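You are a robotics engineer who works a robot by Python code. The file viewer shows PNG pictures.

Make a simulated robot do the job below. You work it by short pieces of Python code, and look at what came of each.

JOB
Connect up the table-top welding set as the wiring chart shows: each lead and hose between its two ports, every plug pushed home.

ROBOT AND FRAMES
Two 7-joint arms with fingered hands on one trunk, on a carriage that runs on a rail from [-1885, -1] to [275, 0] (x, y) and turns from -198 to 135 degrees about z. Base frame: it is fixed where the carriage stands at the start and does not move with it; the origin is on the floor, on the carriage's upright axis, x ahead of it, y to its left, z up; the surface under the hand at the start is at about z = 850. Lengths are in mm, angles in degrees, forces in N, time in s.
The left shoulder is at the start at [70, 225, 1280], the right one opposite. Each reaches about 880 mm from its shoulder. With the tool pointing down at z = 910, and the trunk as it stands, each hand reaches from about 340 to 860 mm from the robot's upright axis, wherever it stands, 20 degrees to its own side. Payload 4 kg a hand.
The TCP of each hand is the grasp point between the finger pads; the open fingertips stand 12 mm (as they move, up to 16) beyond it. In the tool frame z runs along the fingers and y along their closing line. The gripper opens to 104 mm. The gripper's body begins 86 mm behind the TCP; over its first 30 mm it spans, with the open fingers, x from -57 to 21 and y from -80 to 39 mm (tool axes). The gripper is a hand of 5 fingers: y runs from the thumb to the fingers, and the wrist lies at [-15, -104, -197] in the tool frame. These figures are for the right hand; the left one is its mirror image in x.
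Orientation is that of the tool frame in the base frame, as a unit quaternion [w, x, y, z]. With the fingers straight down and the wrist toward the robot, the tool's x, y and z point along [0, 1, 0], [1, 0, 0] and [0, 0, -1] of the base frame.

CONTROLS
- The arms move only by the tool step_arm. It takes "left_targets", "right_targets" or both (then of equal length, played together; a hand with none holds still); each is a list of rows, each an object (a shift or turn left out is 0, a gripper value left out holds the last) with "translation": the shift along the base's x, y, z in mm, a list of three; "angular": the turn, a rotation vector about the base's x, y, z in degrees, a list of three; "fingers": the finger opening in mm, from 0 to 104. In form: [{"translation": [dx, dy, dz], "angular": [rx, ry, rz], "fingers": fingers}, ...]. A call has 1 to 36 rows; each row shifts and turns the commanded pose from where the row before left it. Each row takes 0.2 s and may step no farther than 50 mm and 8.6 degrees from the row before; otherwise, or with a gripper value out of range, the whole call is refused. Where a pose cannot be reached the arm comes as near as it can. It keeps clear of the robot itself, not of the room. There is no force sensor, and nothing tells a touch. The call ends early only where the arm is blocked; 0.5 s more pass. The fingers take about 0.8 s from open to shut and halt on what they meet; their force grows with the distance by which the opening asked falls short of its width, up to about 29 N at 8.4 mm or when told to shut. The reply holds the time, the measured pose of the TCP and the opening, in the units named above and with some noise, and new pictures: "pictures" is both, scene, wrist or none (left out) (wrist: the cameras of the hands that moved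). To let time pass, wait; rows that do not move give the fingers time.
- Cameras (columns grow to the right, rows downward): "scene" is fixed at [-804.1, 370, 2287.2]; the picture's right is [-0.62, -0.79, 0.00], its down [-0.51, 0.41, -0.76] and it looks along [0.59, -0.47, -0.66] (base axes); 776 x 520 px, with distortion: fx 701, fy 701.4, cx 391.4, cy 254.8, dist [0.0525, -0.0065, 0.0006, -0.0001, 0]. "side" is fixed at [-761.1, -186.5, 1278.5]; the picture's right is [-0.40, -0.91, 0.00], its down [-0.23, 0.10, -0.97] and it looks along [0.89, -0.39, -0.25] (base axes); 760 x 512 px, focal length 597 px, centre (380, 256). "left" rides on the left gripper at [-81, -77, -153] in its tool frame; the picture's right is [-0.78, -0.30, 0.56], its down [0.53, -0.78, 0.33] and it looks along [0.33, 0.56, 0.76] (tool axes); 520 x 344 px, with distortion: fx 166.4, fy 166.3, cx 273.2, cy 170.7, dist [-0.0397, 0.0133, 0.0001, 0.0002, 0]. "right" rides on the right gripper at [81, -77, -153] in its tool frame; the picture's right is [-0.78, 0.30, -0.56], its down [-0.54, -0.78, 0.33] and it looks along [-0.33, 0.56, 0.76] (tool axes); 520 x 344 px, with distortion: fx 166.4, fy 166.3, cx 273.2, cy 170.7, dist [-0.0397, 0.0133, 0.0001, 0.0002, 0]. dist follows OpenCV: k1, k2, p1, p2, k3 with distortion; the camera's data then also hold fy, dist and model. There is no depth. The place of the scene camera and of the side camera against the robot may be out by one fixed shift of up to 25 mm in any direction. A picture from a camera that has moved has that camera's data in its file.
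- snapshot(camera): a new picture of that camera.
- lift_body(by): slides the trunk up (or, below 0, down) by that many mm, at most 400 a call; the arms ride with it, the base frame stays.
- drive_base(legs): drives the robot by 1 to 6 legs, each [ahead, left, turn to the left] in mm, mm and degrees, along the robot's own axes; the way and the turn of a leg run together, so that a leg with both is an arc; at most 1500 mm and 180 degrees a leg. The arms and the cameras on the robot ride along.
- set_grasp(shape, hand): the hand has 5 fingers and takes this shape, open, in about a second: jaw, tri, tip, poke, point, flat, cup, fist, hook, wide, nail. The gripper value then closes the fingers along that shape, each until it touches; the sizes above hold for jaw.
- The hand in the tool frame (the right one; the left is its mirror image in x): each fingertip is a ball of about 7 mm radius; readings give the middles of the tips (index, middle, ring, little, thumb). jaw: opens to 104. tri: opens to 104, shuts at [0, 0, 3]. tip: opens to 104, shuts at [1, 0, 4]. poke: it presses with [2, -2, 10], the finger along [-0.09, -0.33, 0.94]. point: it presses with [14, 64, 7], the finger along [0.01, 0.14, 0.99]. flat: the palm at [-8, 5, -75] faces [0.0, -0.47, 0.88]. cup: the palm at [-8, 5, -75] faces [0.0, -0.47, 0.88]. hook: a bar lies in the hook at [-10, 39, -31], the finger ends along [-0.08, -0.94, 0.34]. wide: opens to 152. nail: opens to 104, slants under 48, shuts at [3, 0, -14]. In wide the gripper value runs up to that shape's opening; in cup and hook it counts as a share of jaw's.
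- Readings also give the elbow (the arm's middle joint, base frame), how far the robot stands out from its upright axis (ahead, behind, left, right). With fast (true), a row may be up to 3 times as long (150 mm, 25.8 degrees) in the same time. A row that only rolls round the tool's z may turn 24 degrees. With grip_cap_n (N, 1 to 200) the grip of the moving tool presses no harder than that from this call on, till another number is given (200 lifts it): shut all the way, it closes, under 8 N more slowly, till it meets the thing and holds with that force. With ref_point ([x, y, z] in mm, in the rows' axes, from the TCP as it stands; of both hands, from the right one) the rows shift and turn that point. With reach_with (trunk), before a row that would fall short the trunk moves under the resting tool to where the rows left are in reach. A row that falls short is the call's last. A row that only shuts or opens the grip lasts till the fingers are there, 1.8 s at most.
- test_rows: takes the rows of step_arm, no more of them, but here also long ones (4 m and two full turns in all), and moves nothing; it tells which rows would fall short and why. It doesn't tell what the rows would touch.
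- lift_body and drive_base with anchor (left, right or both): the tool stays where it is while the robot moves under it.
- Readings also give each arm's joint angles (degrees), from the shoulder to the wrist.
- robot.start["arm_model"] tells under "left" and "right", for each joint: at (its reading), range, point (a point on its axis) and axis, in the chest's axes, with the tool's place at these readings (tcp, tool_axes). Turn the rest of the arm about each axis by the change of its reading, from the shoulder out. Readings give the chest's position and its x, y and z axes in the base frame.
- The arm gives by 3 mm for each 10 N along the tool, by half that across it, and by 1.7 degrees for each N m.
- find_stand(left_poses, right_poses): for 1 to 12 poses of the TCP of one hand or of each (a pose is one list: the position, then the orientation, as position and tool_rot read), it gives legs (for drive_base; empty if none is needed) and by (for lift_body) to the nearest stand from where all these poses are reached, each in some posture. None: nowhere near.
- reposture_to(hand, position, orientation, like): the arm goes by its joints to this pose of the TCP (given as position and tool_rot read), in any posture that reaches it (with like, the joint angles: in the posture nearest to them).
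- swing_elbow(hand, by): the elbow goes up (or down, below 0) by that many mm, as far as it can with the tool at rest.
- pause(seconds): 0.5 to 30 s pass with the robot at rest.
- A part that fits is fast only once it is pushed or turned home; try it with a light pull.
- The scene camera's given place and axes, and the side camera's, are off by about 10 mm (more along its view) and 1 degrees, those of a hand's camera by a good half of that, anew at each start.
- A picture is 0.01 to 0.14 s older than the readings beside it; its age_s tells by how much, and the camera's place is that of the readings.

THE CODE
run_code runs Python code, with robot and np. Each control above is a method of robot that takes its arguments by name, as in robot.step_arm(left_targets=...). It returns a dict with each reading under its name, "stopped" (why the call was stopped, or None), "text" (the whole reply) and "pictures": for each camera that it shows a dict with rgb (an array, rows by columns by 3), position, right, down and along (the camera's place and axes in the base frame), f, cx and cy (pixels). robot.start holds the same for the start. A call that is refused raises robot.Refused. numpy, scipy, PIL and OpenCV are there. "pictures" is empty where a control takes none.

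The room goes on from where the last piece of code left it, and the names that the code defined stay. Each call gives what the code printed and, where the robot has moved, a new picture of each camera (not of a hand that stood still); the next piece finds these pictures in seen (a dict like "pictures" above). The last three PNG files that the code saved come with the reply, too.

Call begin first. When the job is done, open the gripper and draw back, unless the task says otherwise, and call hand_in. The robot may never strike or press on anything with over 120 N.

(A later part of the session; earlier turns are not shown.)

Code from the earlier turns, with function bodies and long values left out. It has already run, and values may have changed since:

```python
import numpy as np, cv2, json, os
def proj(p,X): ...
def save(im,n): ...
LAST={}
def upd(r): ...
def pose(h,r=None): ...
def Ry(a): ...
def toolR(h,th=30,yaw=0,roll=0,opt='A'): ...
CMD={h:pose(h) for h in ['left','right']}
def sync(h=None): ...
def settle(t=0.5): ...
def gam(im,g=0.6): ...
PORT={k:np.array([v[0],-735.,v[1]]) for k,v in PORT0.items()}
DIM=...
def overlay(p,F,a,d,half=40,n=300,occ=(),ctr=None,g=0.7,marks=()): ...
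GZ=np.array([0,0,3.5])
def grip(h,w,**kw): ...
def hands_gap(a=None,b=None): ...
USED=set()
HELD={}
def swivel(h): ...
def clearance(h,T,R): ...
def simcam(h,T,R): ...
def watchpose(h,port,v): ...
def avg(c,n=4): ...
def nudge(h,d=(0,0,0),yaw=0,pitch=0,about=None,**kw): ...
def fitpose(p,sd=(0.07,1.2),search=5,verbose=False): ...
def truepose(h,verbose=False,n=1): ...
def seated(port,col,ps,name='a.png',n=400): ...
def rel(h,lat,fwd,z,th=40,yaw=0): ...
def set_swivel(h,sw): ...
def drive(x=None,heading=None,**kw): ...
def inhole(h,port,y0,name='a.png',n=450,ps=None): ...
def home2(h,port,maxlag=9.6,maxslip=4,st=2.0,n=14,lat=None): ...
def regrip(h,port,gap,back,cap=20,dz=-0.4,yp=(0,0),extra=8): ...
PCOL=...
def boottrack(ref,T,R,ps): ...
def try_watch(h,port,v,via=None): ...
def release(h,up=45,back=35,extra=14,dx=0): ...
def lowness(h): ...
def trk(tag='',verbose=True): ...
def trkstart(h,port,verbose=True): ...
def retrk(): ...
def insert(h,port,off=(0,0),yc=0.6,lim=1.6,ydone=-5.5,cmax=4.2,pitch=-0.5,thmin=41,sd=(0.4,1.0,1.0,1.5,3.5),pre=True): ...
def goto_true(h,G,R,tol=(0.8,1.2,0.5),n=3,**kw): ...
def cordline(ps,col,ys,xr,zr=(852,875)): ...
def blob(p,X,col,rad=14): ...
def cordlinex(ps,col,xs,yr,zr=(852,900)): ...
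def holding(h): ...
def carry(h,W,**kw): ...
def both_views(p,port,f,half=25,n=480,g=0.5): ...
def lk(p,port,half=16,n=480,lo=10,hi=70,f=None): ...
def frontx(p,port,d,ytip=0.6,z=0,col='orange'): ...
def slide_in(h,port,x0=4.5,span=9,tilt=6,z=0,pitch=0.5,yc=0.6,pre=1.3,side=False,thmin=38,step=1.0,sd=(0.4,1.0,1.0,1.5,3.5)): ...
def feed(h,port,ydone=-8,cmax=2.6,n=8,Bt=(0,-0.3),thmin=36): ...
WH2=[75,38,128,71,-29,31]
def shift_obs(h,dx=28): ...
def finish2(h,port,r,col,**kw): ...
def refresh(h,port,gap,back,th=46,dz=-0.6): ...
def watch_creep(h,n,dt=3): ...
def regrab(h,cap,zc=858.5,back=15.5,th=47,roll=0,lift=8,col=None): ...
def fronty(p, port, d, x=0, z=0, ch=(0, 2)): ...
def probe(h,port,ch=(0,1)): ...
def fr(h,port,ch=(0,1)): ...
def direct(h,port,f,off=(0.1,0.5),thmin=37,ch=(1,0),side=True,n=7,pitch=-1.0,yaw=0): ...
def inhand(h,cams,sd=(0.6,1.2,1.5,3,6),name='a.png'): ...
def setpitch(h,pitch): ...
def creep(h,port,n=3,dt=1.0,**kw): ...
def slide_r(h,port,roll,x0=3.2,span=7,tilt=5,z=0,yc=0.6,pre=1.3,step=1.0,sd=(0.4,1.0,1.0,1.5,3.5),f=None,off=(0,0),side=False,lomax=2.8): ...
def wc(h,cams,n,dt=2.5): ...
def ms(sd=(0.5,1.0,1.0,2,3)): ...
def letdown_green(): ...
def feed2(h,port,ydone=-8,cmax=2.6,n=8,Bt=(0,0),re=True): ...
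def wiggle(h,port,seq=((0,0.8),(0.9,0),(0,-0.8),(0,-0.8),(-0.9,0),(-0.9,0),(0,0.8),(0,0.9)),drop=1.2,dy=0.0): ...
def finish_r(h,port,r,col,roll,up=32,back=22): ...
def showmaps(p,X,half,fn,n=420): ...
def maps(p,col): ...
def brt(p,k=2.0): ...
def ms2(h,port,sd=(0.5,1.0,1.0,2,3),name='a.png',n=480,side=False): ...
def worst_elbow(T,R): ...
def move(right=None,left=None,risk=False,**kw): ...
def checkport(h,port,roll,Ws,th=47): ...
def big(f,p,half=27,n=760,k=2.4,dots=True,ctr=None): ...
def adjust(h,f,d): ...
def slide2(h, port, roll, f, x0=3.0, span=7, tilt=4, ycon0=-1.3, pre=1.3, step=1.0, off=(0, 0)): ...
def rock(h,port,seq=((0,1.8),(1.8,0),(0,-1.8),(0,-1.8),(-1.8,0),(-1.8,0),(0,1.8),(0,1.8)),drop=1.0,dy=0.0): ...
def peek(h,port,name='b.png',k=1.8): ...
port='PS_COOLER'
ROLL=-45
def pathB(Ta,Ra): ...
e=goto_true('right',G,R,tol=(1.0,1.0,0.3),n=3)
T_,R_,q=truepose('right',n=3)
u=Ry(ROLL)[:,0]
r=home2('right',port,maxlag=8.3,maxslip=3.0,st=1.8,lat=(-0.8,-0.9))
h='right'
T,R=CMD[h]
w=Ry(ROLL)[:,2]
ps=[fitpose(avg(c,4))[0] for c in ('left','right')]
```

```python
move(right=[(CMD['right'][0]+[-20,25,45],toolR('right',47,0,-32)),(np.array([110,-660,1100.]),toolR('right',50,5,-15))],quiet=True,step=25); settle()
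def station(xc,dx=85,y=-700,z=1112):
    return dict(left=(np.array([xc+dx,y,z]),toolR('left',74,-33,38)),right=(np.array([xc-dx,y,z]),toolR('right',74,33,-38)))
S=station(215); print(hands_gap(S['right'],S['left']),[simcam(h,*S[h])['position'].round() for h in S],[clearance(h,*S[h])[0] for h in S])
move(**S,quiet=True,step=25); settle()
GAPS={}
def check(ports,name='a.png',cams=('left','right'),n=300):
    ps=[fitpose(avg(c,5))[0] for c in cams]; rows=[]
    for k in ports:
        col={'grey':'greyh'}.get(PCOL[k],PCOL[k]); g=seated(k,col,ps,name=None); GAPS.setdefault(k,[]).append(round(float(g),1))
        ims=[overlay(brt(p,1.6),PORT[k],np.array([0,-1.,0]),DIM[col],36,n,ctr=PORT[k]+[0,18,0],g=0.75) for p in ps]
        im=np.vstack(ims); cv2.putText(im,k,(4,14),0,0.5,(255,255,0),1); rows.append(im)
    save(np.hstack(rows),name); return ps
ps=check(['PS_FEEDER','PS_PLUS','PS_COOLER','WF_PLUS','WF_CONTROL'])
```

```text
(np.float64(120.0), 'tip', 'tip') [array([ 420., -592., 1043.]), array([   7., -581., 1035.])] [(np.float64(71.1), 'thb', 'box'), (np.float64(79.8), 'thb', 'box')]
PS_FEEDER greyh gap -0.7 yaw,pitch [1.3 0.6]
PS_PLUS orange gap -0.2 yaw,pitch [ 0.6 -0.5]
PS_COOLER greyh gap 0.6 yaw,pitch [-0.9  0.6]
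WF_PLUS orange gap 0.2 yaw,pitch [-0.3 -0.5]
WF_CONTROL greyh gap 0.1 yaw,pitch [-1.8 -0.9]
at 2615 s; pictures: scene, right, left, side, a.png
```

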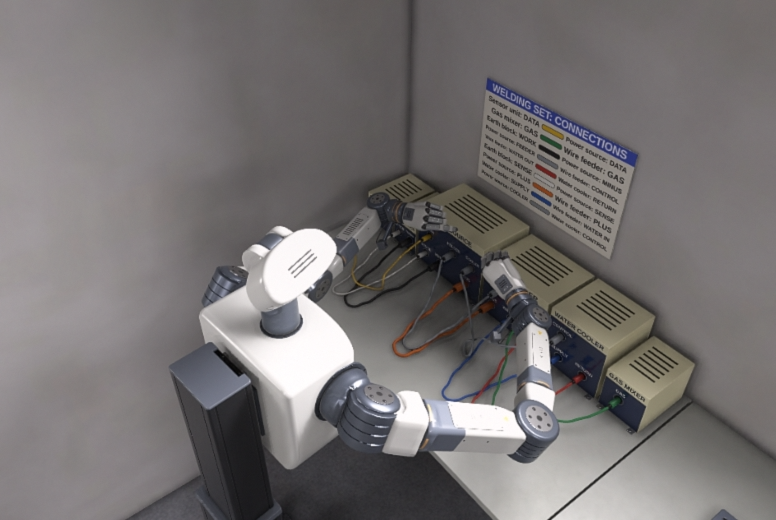

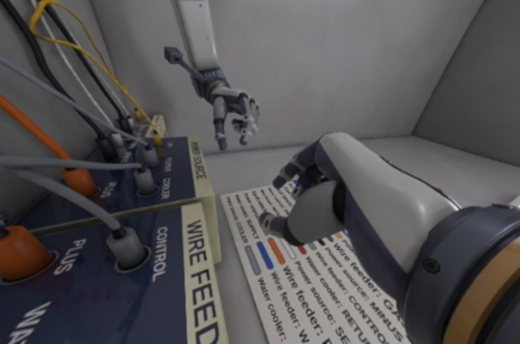

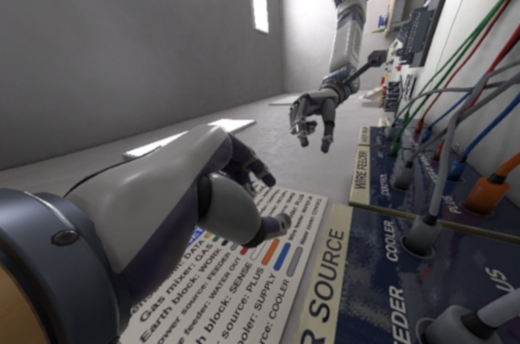

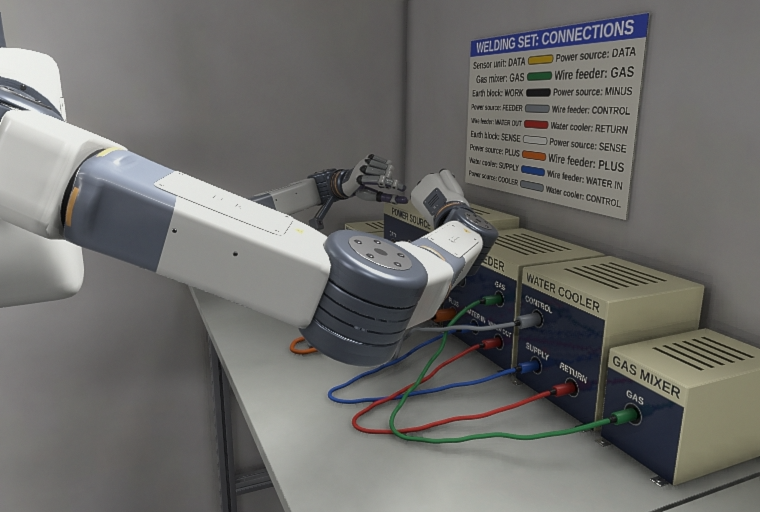

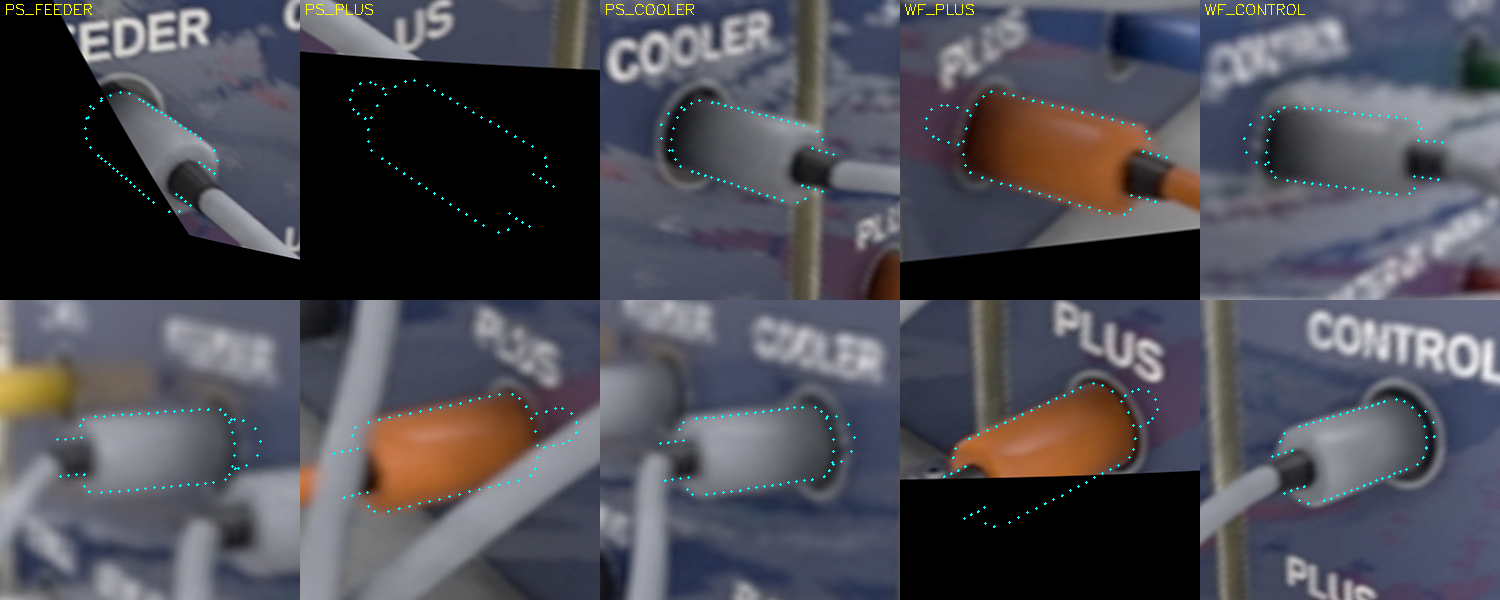

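```python
def station(xc,dx=85,y=-685,z=1092):
    return dict(left=(np.array([xc+dx,y,z]),toolR('left',60,-30,24)),right=(np.array([xc-dx,y,z]),toolR('right',60,30,-24)))
move(**station(215),quiet=True,step=25); settle(); print(swivel('left'),LAST['left_elbow'])
drive(175)
print(LAST['left_elbow'],worst_elbow(*station(410)['left']))
move(**station(410),quiet=True,step=20); settle(); print(swivel('left'),LAST['left_elbow'])
ps=check(['PS_SENSE','PS_DATA','PS_MINUS','PS_FEEDER','PS_PLUS'])
```

```text
(19, 130, 609) [436.9, -305.5, 1076.5]
drive None [172.2, 0.6, -84.7] [ 233.5 -686.5 1092.2] [ 405.8 -683.1 1090.5]
[540.1, -305.1, 1078.0] 615.827788611433
(18, 68, 646) [568.8, -322.8, 1133.9]
PS_SENSE white gap 0.3 yaw,pitch [ 1.4 -1.6]
PS_DATA yellow gap 0.3 yaw,pitch [-1.2 -0.4]
PS_MINUS black gap 0.2 yaw,pitch [-1.5  2. ]
PS_FEEDER greyh gap 1.0 yaw,pitch [-2.4  0. ]
PS_PLUS orange gap -0.2 yaw,pitch [ 1.5 -1.2]
at 2621 s; pictures: scene, right, left, side, a.png
```

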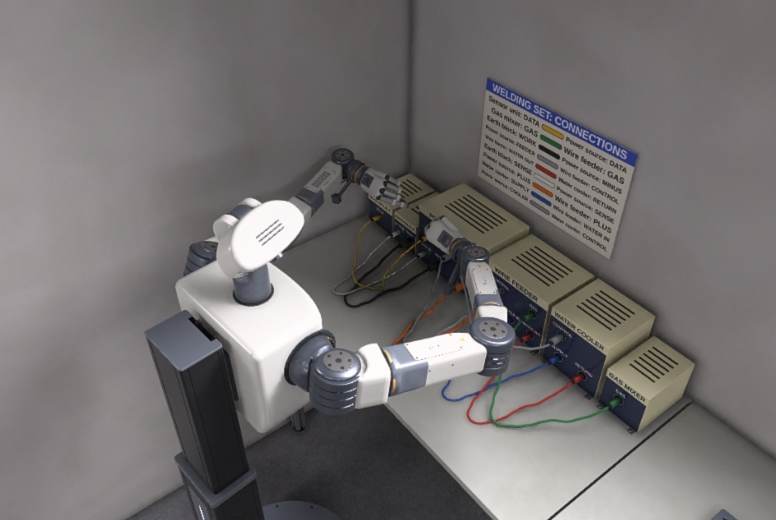

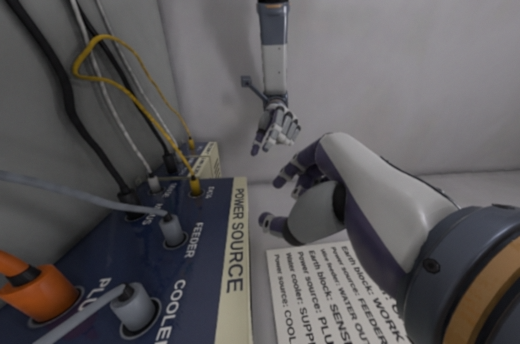

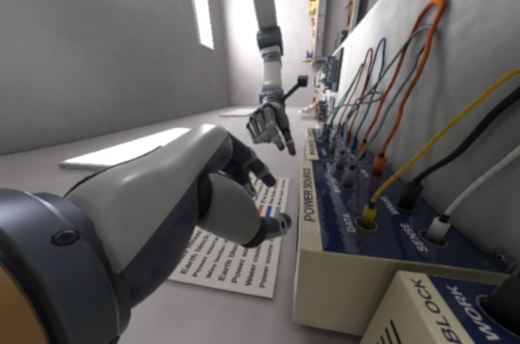

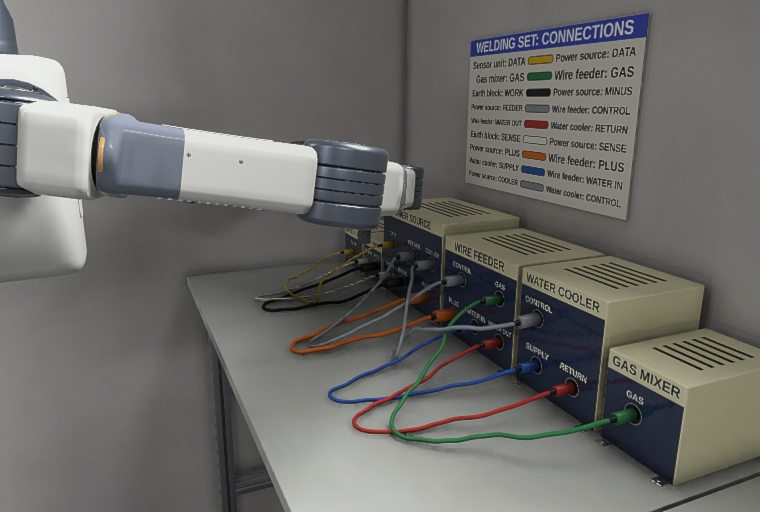

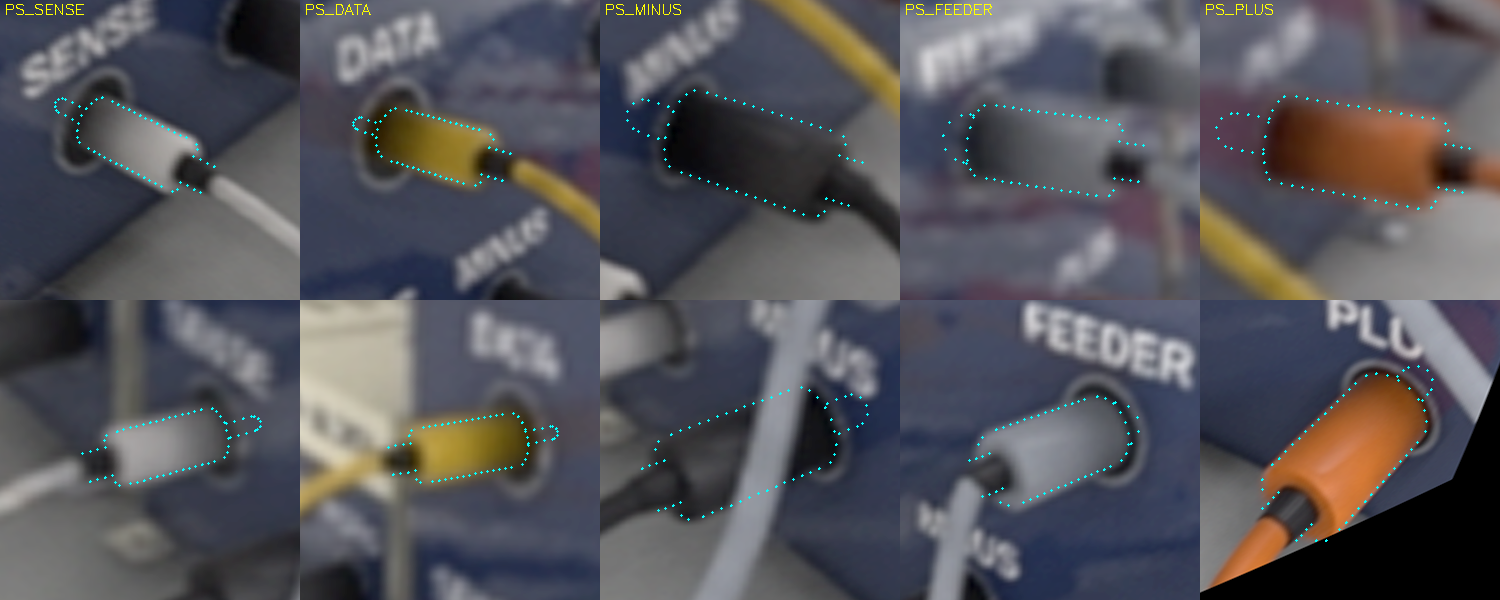

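```python
for T,R in [(np.array([490,-670,1085.]),toolR('left',45,0,10)),(np.array([510,-670,1070.]),toolR('left',38,30,0)),(np.array([520,-680,1060.]),toolR('left',36,45,0))]:
    q=simcam('left',T,R); print(q['position'].round(),[proj(q,PORT[k]+[0,15,0]).round() for k in ('EB_WORK','EB_SENSE','SU_DATA')],worst_elbow(T,R).round(),clearance('left',T,R)[0],hands_gap(CMD['right'],(T,R))[0])
print([proj(ps[1],PORT[k]+[0,15,0]).round() for k in ('EB_WORK','EB_SENSE','SU_DATA')])
```

```text
[ 573. -519. 1122.] [array([400., 246.]), array([425., 293.]), array([549., 491.])] 690.0 (np.float64(100.3), 'midk', 'box') 100.0
[ 504. -508. 1139.] [array([350., 202.]), array([355., 233.]), array([364., 294.])] 686.0 (np.float64(69.7), 'midk', 'box') 94.2
[ 474. -527. 1133.] [array([344., 191.]), array([342., 220.]), array([338., 272.])] 674.0 (np.float64(47.1), 'midk', 'box') 94.9
[array([170., 165.]), array([179., 156.]), array([191., 143.])]
at 2621 s; pictures: none, as the robot has not moved
```

```python
for T,R in [(np.array([490,-675,1085.]),toolR('left',48,-8,12)),(np.array([500,-675,1075.]),toolR('left',42,12,5)),(np.array([515,-680,1050.]),toolR('left',38,30,0))]:
    move(left=(T,R),quiet=True,step=15,ast=6); settle(); print(swivel('left'),LAST['left_elbow'])
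move(right=(np.array([385,-675,1085.]),toolR('right',54,30,-18)),quiet=True,step=20); settle()
ps=check(['SU_DATA','EB_SENSE','EB_WORK'],n=380)
```

```text
(27, 173, 564) [592.1, -271.6, 1071.1]
(35, 206, 518) [607.1, -250.0, 1066.9]
(37, 213, 508) [601.3, -253.3, 1061.1]
SU_DATA yellow gap 0.6 yaw,pitch [-1.3 -1.2]
EB_SENSE white gap 0.6 yaw,pitch [-0.8 -0.5]
EB_WORK black gap 1.5 yaw,pitch [ 1.1 -0.5]
at 2629 s; pictures: scene, right, left, side, a.png
```

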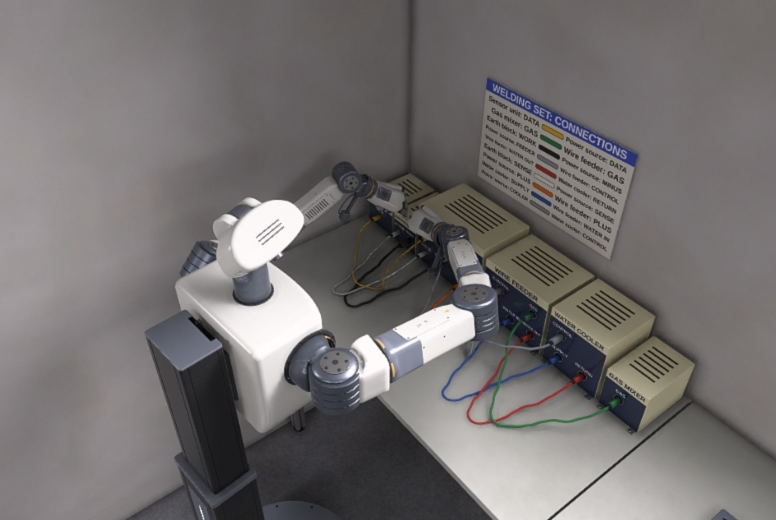

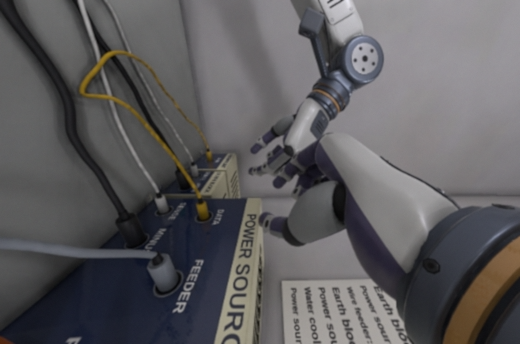

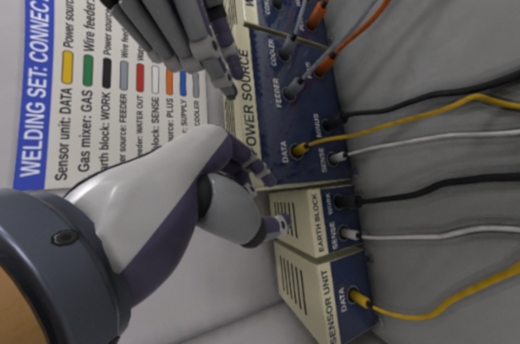

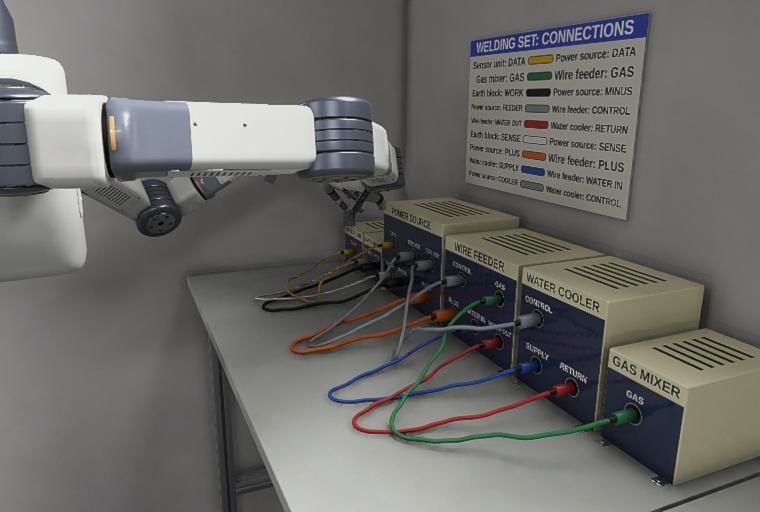

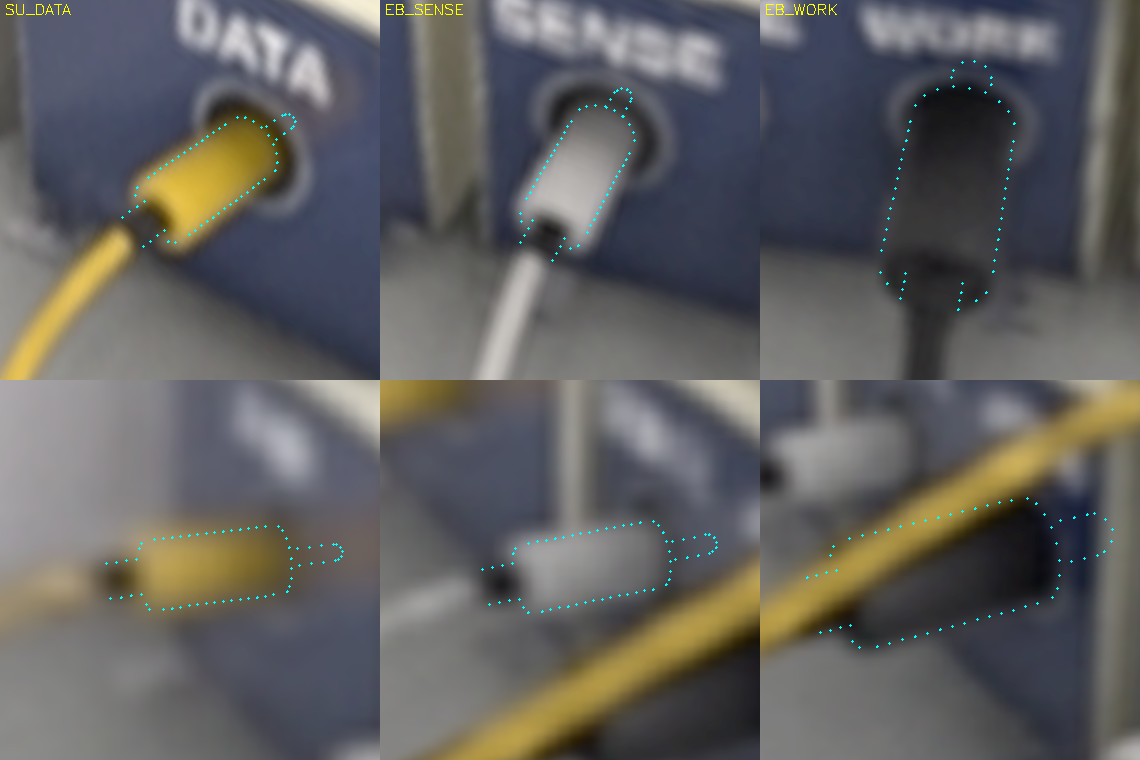

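```python
move(right=(np.array([260,-660,1110.]),toolR('right',56,25,-20)),left=(np.array([490,-660,1110.]),toolR('left',42,12,5)),quiet=True,step=15); settle(); print(LAST['left_elbow'])
drive(-70)
move(**station(45),quiet=True,step=25); settle()
ps=check(['WF_WIN','WF_GAS','WF_WOUT','WC_CONTROL','WC_SUPPLY'])
```

```text
[612.6, -253.9, 1074.1]
drive None [-67.6, 1.8, -84.8] [  20.5 -659.5 1108.3] [ 250. -660. 1109.]
WF_WIN blue gap 0.6 yaw,pitch [0.  0.1]
WF_GAS green gap 0.4 yaw,pitch [ 1.6 -0.7]
WF_WOUT red gap 0.2 yaw,pitch [3.7 2.2]
WC_CONTROL greyh gap 1.6 yaw,pitch [ 2.5 -2.1]
WC_SUPPLY blue gap 0.9 yaw,pitch [ 1.4 -0.7]
at 2637 s; pictures: scene, right, left, side, a.png
```

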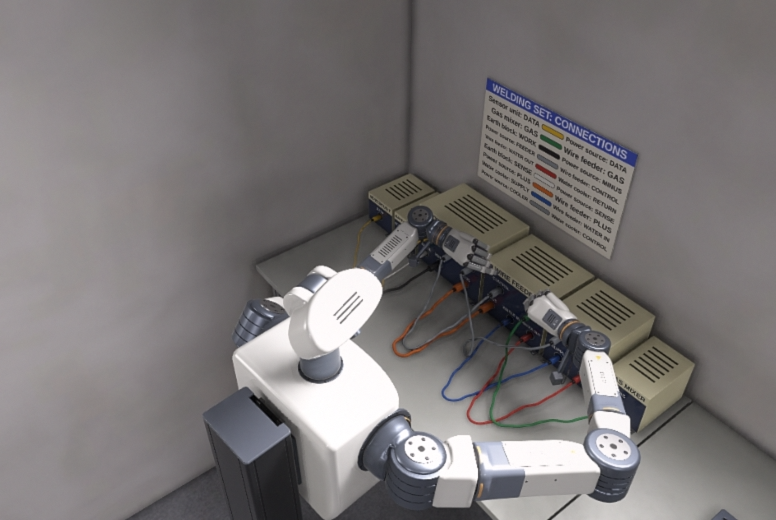

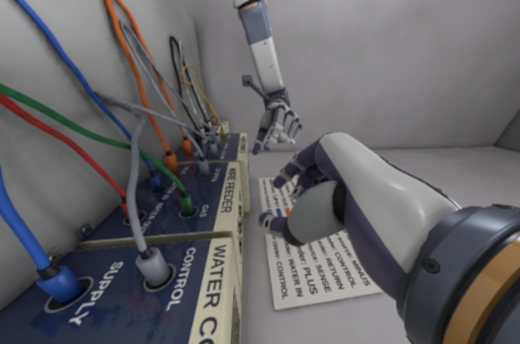

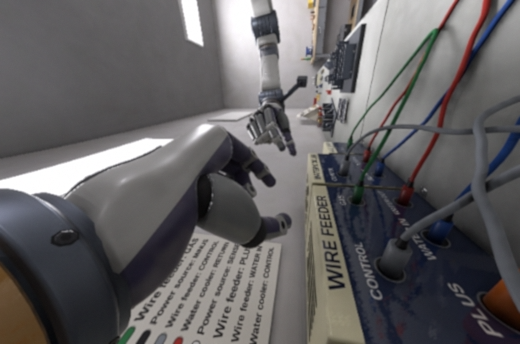

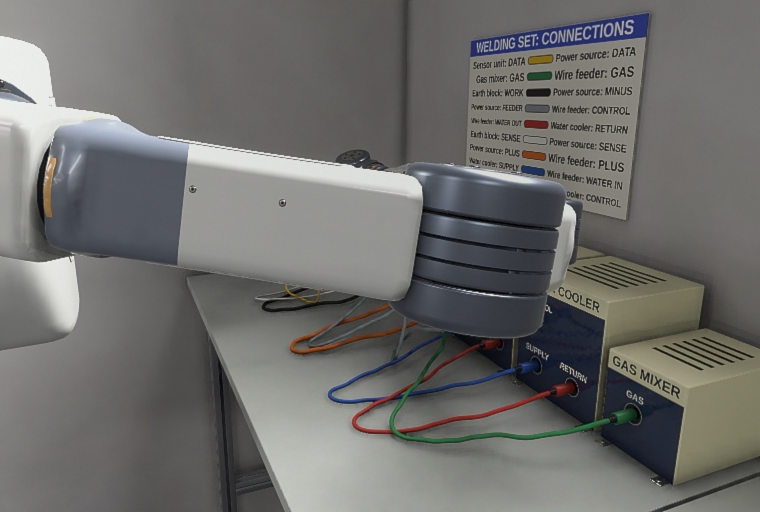

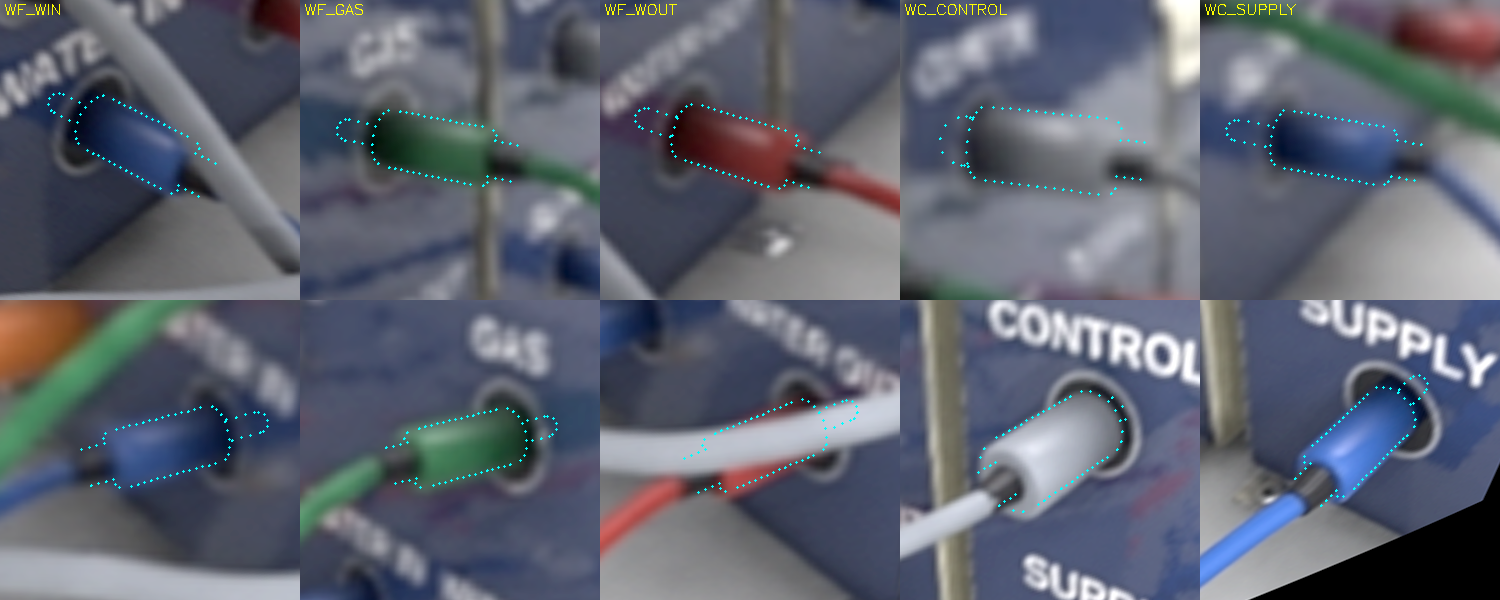

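```python
drive(-270)
S=station(-205,y=-690,z=1078); move(**S,quiet=True,step=25); settle()
ps=check(['WC_CONTROL','WC_SUPPLY','WC_RETURN','GM_GAS'],n=380)
```

```text
drive None [-270.9, 0.5, -84.9] [-248.  -684.8 1091.3] [ -77.4 -686.8 1092.3]
WC_CONTROL greyh gap 0.7 yaw,pitch [-0.9 -0.3]
WC_SUPPLY blue gap 1.5 yaw,pitch [ 0.  -2.5]
WC_RETURN red gap 1.5 yaw,pitch [-2.  -2.3]
GM_GAS green gap 1.1 yaw,pitch [-1.  -0.7]
at 2641 s; pictures: scene, right, left, side, a.png
```

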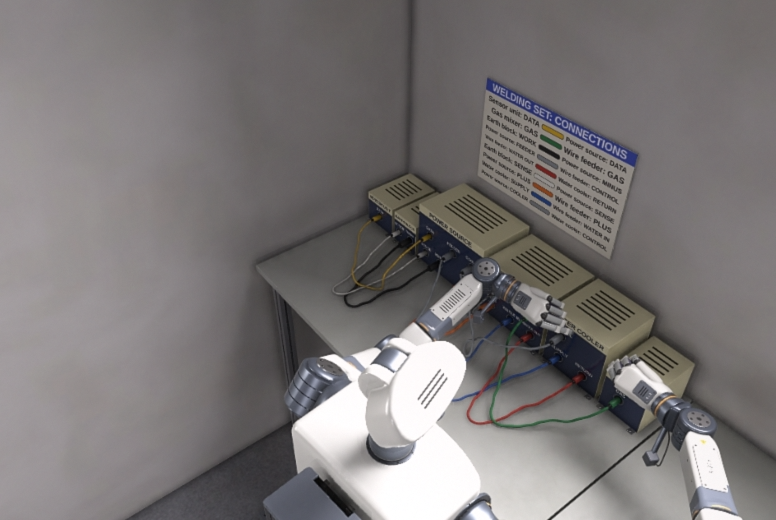

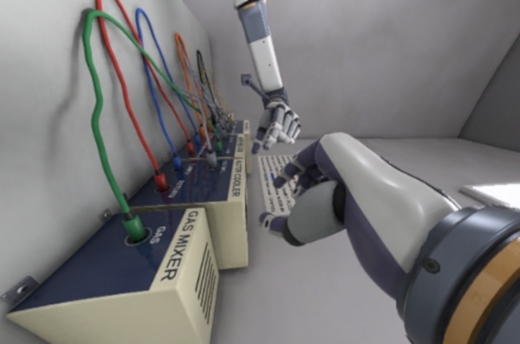

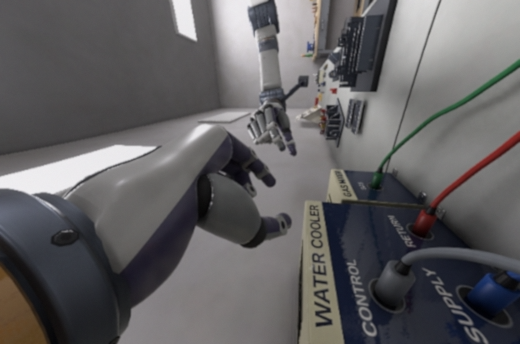

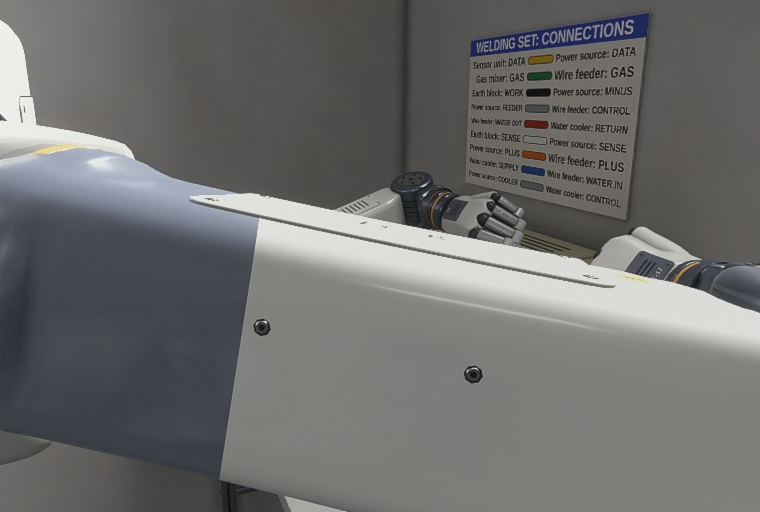

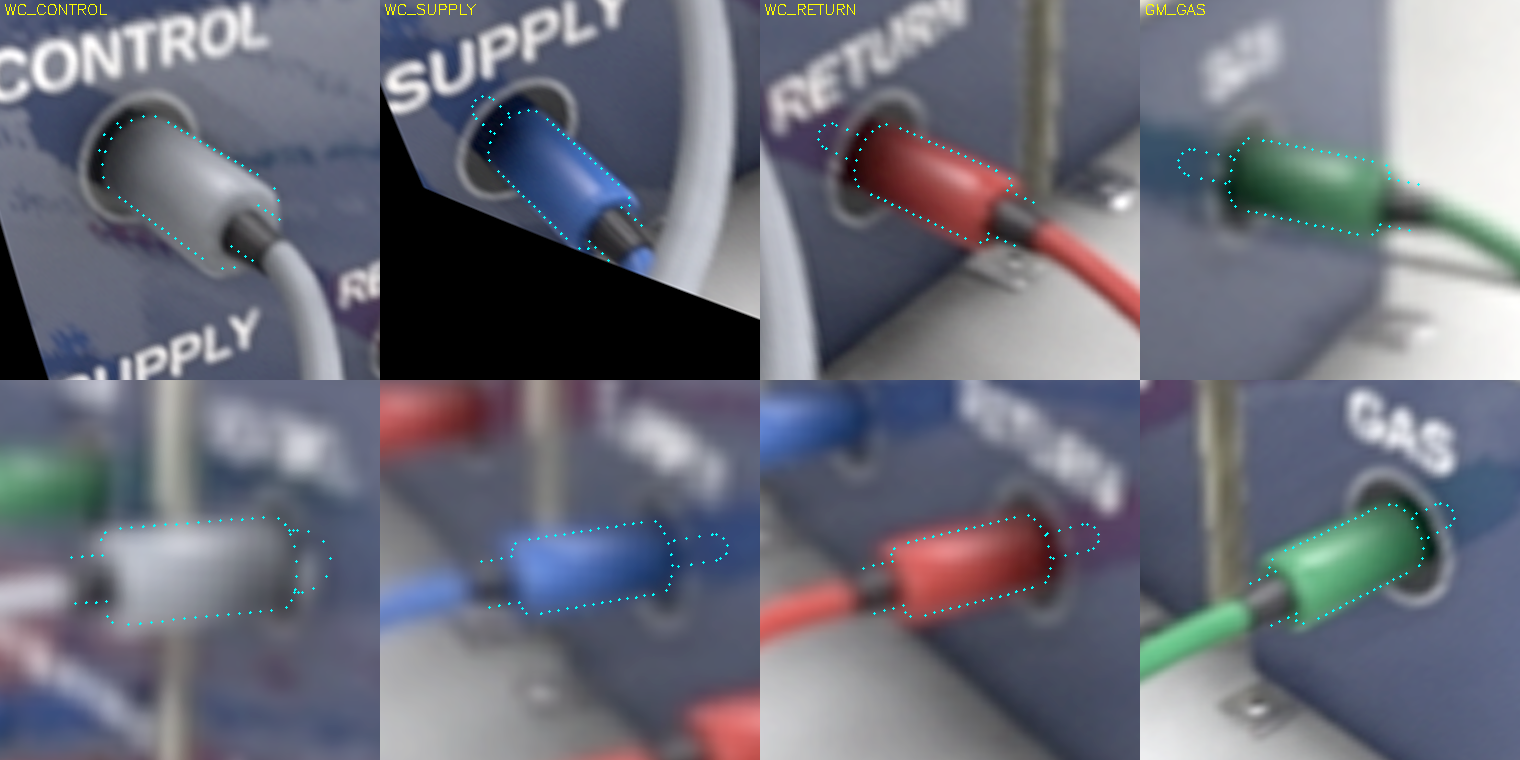

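```python
port='GM_GAS'; P=PORT[port]; h='right'
R=toolR('right',47,0); G=P+[0,18,-0.4]
grip('right',28,grip_cap_n=20)
move(right=[(G+[-10,40,110]-R@GZ,toolR('right',50,10,-8)),(G+[0,12,45]-R@GZ,R)],quiet=True,step=25); settle()
print(try_watch(h,port,WH2)[0],LAST['right_elbow'],clearance('right',G-R@GZ,R)[:3])
move(left=watchpose(h,port,WH2),quiet=True,step=25); settle()
T_,R_,q=truepose('right',n=2); e=G+[0,12,45]-(T_+R_@GZ); print(e)
move(right=(G+e+[0,1,0]-R@GZ,R),quiet=True,step=8,margin=-5); settle()
HELD[h]=dict(F=R.T@(P+[0,1,0]-(G-R@GZ)),a=R.T@np.array([0,-1.,0]),d=DIM['green'],col='green')
regrip(h,port,1.0,17,cap=20,dz=-0.4,extra=12); x,pc=inhole(h,port,-14)
```

```text
True [-579.7, -417.3, 1287.9] [(np.float64(13.7), 'lilk', 'box'), (np.float64(17.7), 'ringk', 'box'), (np.float64(27.7), 'midk', 'box')]
Traceback (most recent call last):
  File "code396", line 6, in <module>
    move(left=watchpose(h,port,WH2),quiet=True,step=25); settle()
    ~~~~^^^^^^^^^^^^^^^^^^^^^^^^^^^^^^^^^^^^^^^^^^^^^^^
  File "code353", line 10, in move
    r=_move3(right=right,left=left,**kw)
  File "code31", line 50, in move
    if g[0]<min(gap,g0-0.01): raise RuntimeError(f'hands too near {g}')
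                              ^^^^^^^^^^^^^^^^^^^^^^^^^^^^^^^^^^^^^^^^^
RuntimeError: hands too near (np.float64(9.1), 'mcp', 'tip')
at 2645 s; pictures: scene, right, side
```

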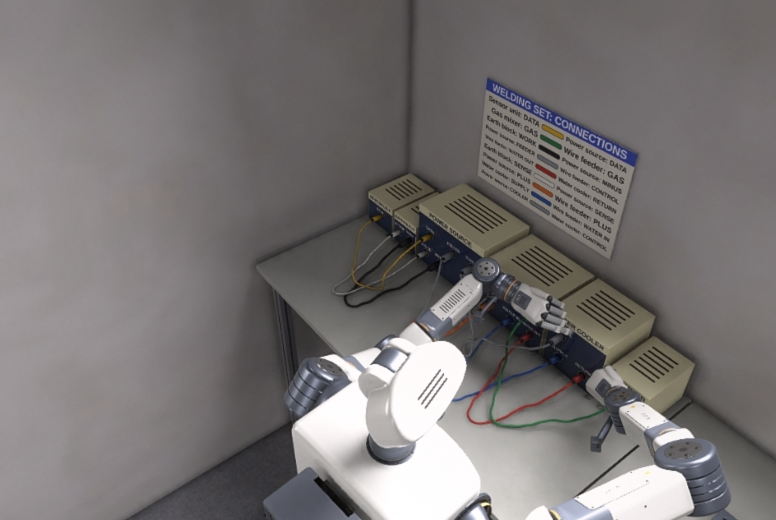

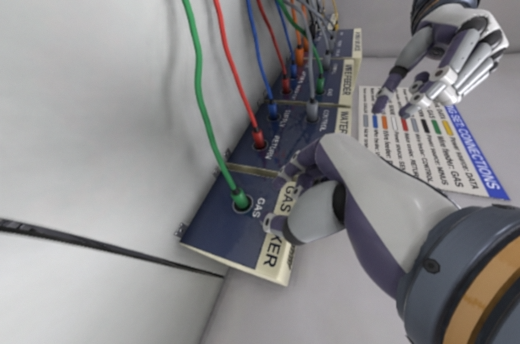

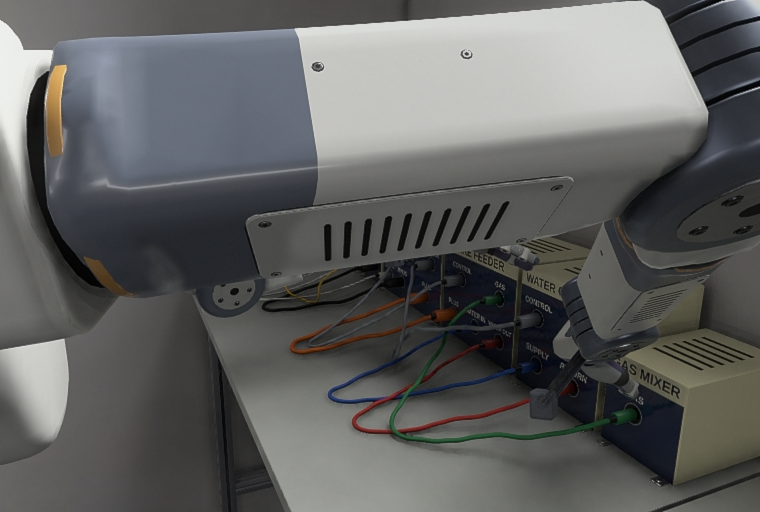

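```python
set_swivel('right',80); sync('right'); R=toolR('right',47,0)
move(right=(G+[0,12,45]-R@GZ,R),quiet=True); settle()
T_,R_,q=truepose('right',n=2); e=G+[0,12,45]-(T_+R_@GZ); print(e)
move(right=(G+e+[0,1,0]-R@GZ,R),quiet=True,step=8,margin=-5); settle()
HELD[h]=dict(F=R.T@(P+[0,1,0]-(G-R@GZ)),a=R.T@np.array([0,-1.,0]),d=DIM['green'],col='green')
regrip(h,port,1.0,17,cap=20,dz=-0.4,extra=12); x,pc=inhole(h,port,-14)
```

```text
right swivel (80, 200, 525) [-622.7, -383.5, 1139.9]
[0.1 2.1 0.1]
regrip err [ 0.7 -0.2  0. ] w 6.3 [1.2, 10.8, 5.0] [-0.1, -11.6, 2.3]
gap 0.6 yaw 3.6 pitch -3.3 pinch rel port [ 0.1 18.  -1.2] pinch back 17.3 pinch-axis [ 1.2  0.2 -2.2]
at 2658 s; pictures: scene, right, side, a.png
```

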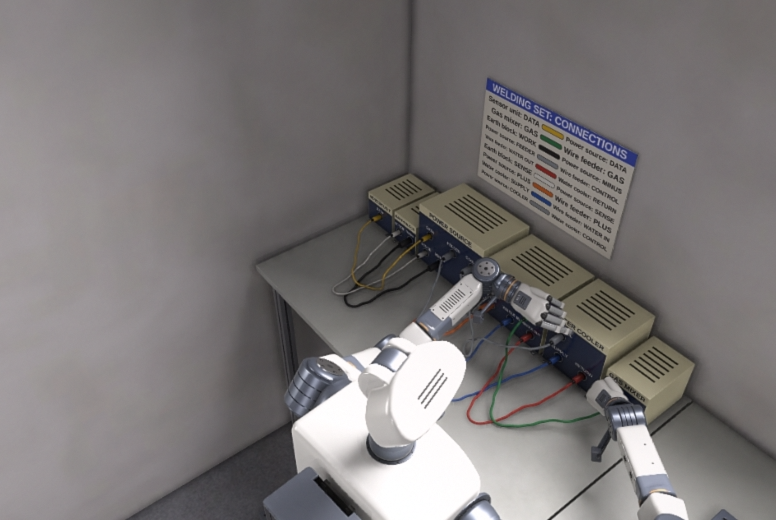

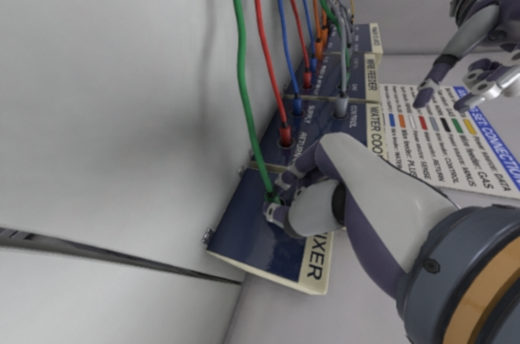

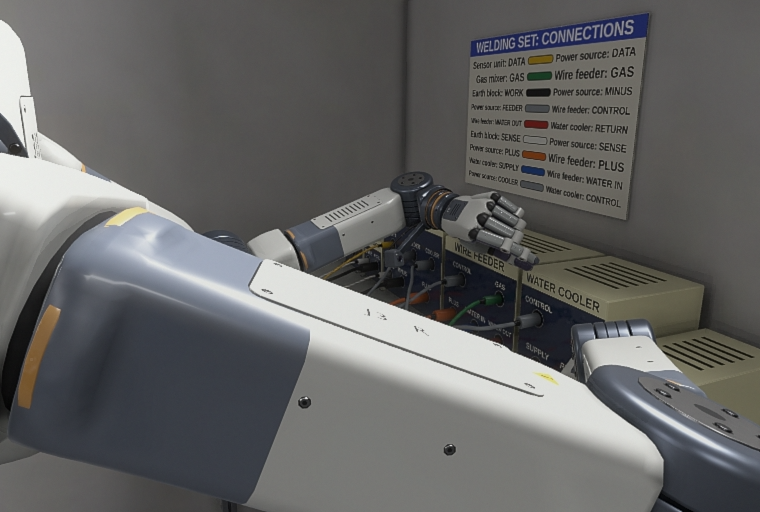

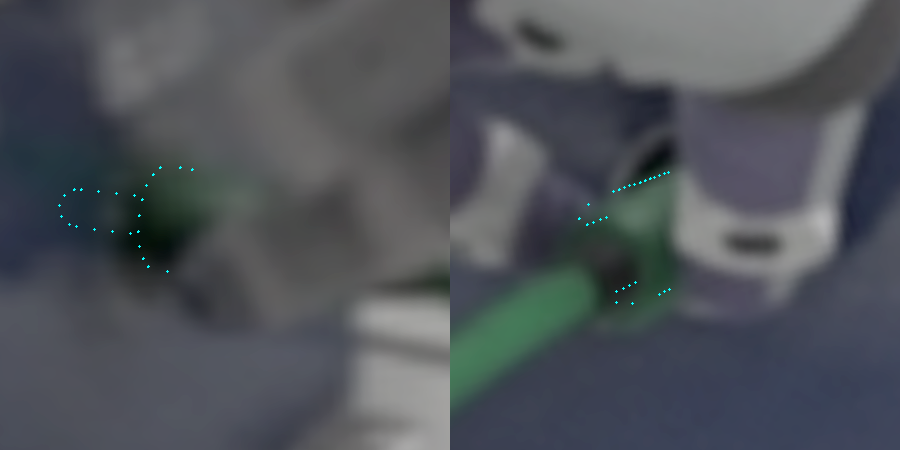

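```python
def hy():
    T,R,q=truepose('right',n=2); return T
T0=hy(); C0=CMD['right'][0].copy(); IM=[]
def rep(tag):
    T=hy(); print(tag,'cmd %.1f'%(CMD['right'][0]-C0)[1],'hand',np.round(T-T0,1),'lag %.1f'%((T-T0)[1]-(CMD['right'][0]-C0)[1]),'w',LAST['right_width']); return (T-T0)[1]-(CMD['right'][0]-C0)[1],T-T0
for k in range(7):
    nudge('right',(0,-1.8,0),margin=-14); lag,d=rep('push')
    if lag>7.5 or d[1]<-6.5: break
nudge('right',(0,lag,0),margin=-14); lag,d=rep('rest'); y_rest=d[1]
for k in range(2):
    nudge('right',(0,1.5,0),margin=-14); lag,d=rep('pull')
nudge('right',(0,-4.5,0),margin=-14); nudge('right',(0,-3.0,0),margin=-14); lag,d=rep('press')
nudge('right',(0,lag-0.5,0),margin=-14); lag,d=rep('rest')
```

```text
push cmd -1.8 hand [ 0.3 -0.3  0.1] lag 1.5 w 6.3
push cmd -3.6 hand [ 0.4 -0.3 -0.1] lag 3.3 w 6.3
push cmd -5.4 hand [ 0.5 -0.6 -0.1] lag 4.8 w 6.3
push cmd -7.2 hand [ 0.6 -1.3 -0. ] lag 5.9 w 6.4
push cmd -9.0 hand [ 0.8 -1.6  0.1] lag 7.4 w 6.4
push cmd -10.8 hand [ 0.7 -1.7  0.4] lag 9.1 w 6.7
rest cmd -1.7 hand [ 0.3 -0.4  0.2] lag 1.3 w 6.1
pull cmd -0.2 hand [ 0.  -0.2  0.4] lag -0.0 w 6.1
pull cmd 1.3 hand [-0.2  0.6 -0.1] lag -0.8 w 6.1
press cmd -6.2 hand [ 0.5 -1.   0.5] lag 5.2 w 6.2
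rest cmd -1.5 hand [ 0.5 -0.8  0.2] lag 0.7 w 6.1
at 2670 s; pictures: scene, side
```

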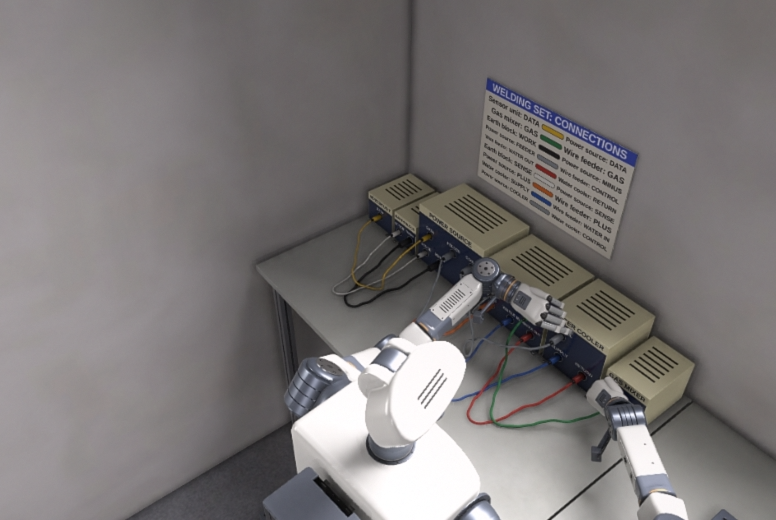

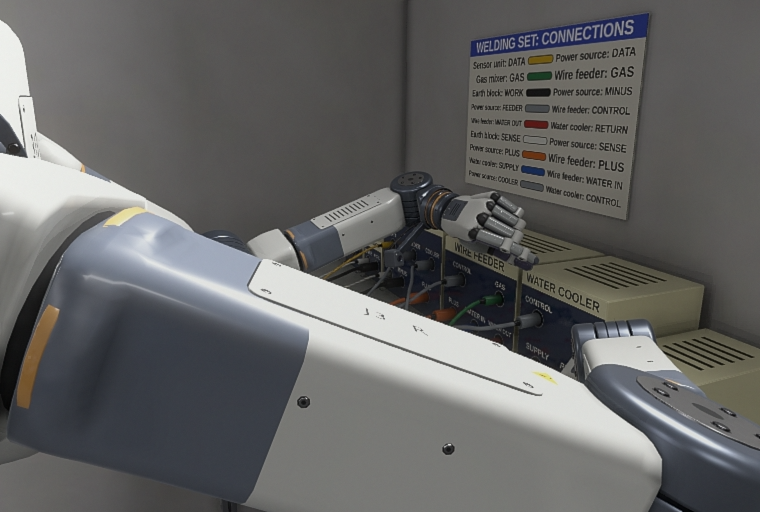

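```python
release('right',up=40,back=30,dx=-10)
ps=check(['WC_RETURN','GM_GAS'],n=380,name='b.png')
move(right=(np.array([-330,-620,1110.]),toolR('right',42,0)),left=(np.array([-90,-630,1120.]),toolR('left',48,-12,8)),quiet=True,step=25); settle()
drive(-60); drive(heading=-90)
move(right=rel('right',170,520,1150,40,0),left=rel('left',170,520,1150,40,0),quiet=True,step=25); settle()
upd(robot.step_arm(left_targets=[{'fingers':70}],right_targets=[{'fingers':70}])); settle(3)
print(LAST['text']); print(GAPS)
p=avg('side',3); s=avg('scene',3)
save(np.hstack([cv2.resize(gam(p['rgb'],0.8)[190:480,220:740],None,fx=2,fy=2,interpolation=cv2.INTER_CUBIC),cv2.resize(gam(s['rgb'],0.8)[160:450,320:710],None,fx=2,fy=2,interpolation=cv2.INTER_CUBIC)]),'a.png')
```

```text
WC_RETURN red gap 1.4 yaw,pitch [-1.7 -1.1]
GM_GAS green gap -0.2 yaw,pitch [-1.  -0.6]
drive None [-60.3, 3.4, -84.9] [-119.3 -620.6 1109.7] [ 119.9 -630.6 1118.8]
drive None [-64.1, 1.1, -90.3] [-176.7 -613.7 1110.2] [  62.  -644.6 1120.1]
t: 2687.7
left_position: [104.4, -519.4, 1149.1]
left_tool_rot: [0.241, 0.665, -0.665, 0.241]
left_width: 71.5
left_shape: tip
left_fingertips: [[-0.1, 42.8, 4.7], [8.0, -4.1, -47.4], [25.2, -7.7, -56.2], [36.6, -8.9, -62.5], [0.4, -42.4, 3.0]]
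left_joint angles: [44.3, 39.2, -16.7, 124.4, 71.3, -87.3, -50.0]
left_elbow: [370.7, -269.6, 1073.4]
right_position: [-236.2, -518.8, 1150.9]
right_tool_rot: [0.24, 0.665, 0.663, -0.244]
right_width: 70.6
right_shape: tip
right_fingertips: [[-0.1, 41.3, 5.0], [-8.9, -3.7, -47.8], [-25.5, -6.6, -55.5], [-36.0, -7.5, -62.3], [-0.2, -43.6, 3.4]]
right_joint angles: [79.6, 66.4, -65.7, 124.6, 86.5, -52.9, -44.1]
right_elbow: [-589.8, -218.9, 1229.4]
trunk travel left (down, up): [-744.0, 196.0]
robot x, y, heading: [-64.1, 1.1, -90.3]
stands out: [539.0, 228.0, 557.0, 2044.0]
chest position: [-61.3, -1.0, 1249.0]
chest axes: [[-0.0017, -1.0, 0.0], [1.0, -0.0017, 0.0], [0.0, 0.0, 1.0]]
{'PS_FEEDER': [-0.7, 1.0], 'PS_PLUS': [-0.2, -0.2], 'PS_COOLER': [0.6], 'WF_PLUS': [0.2], 'WF_CONTROL': [0.1], 'PS_SENSE': [0.3], 'PS_DATA': [0.3], 'PS_MINUS': [0.2], 'SU_DATA': [0.6], 'EB_SENSE': [0.6], 'EB_WORK': [1.5], 'WF_WIN': [0.6], 'WF_GAS': [0.4], 'WF_WOUT': [0.2], 'WC_CONTROL': [1.6, 0.7], 'WC_SUPPLY': [0.9, 1.5], 'WC_RETURN': [1.5, 1.4], 'GM_GAS': [1.1, -0.2]}
at 2688 s; pictures: scene, right, left, side, b.png, a.png
```

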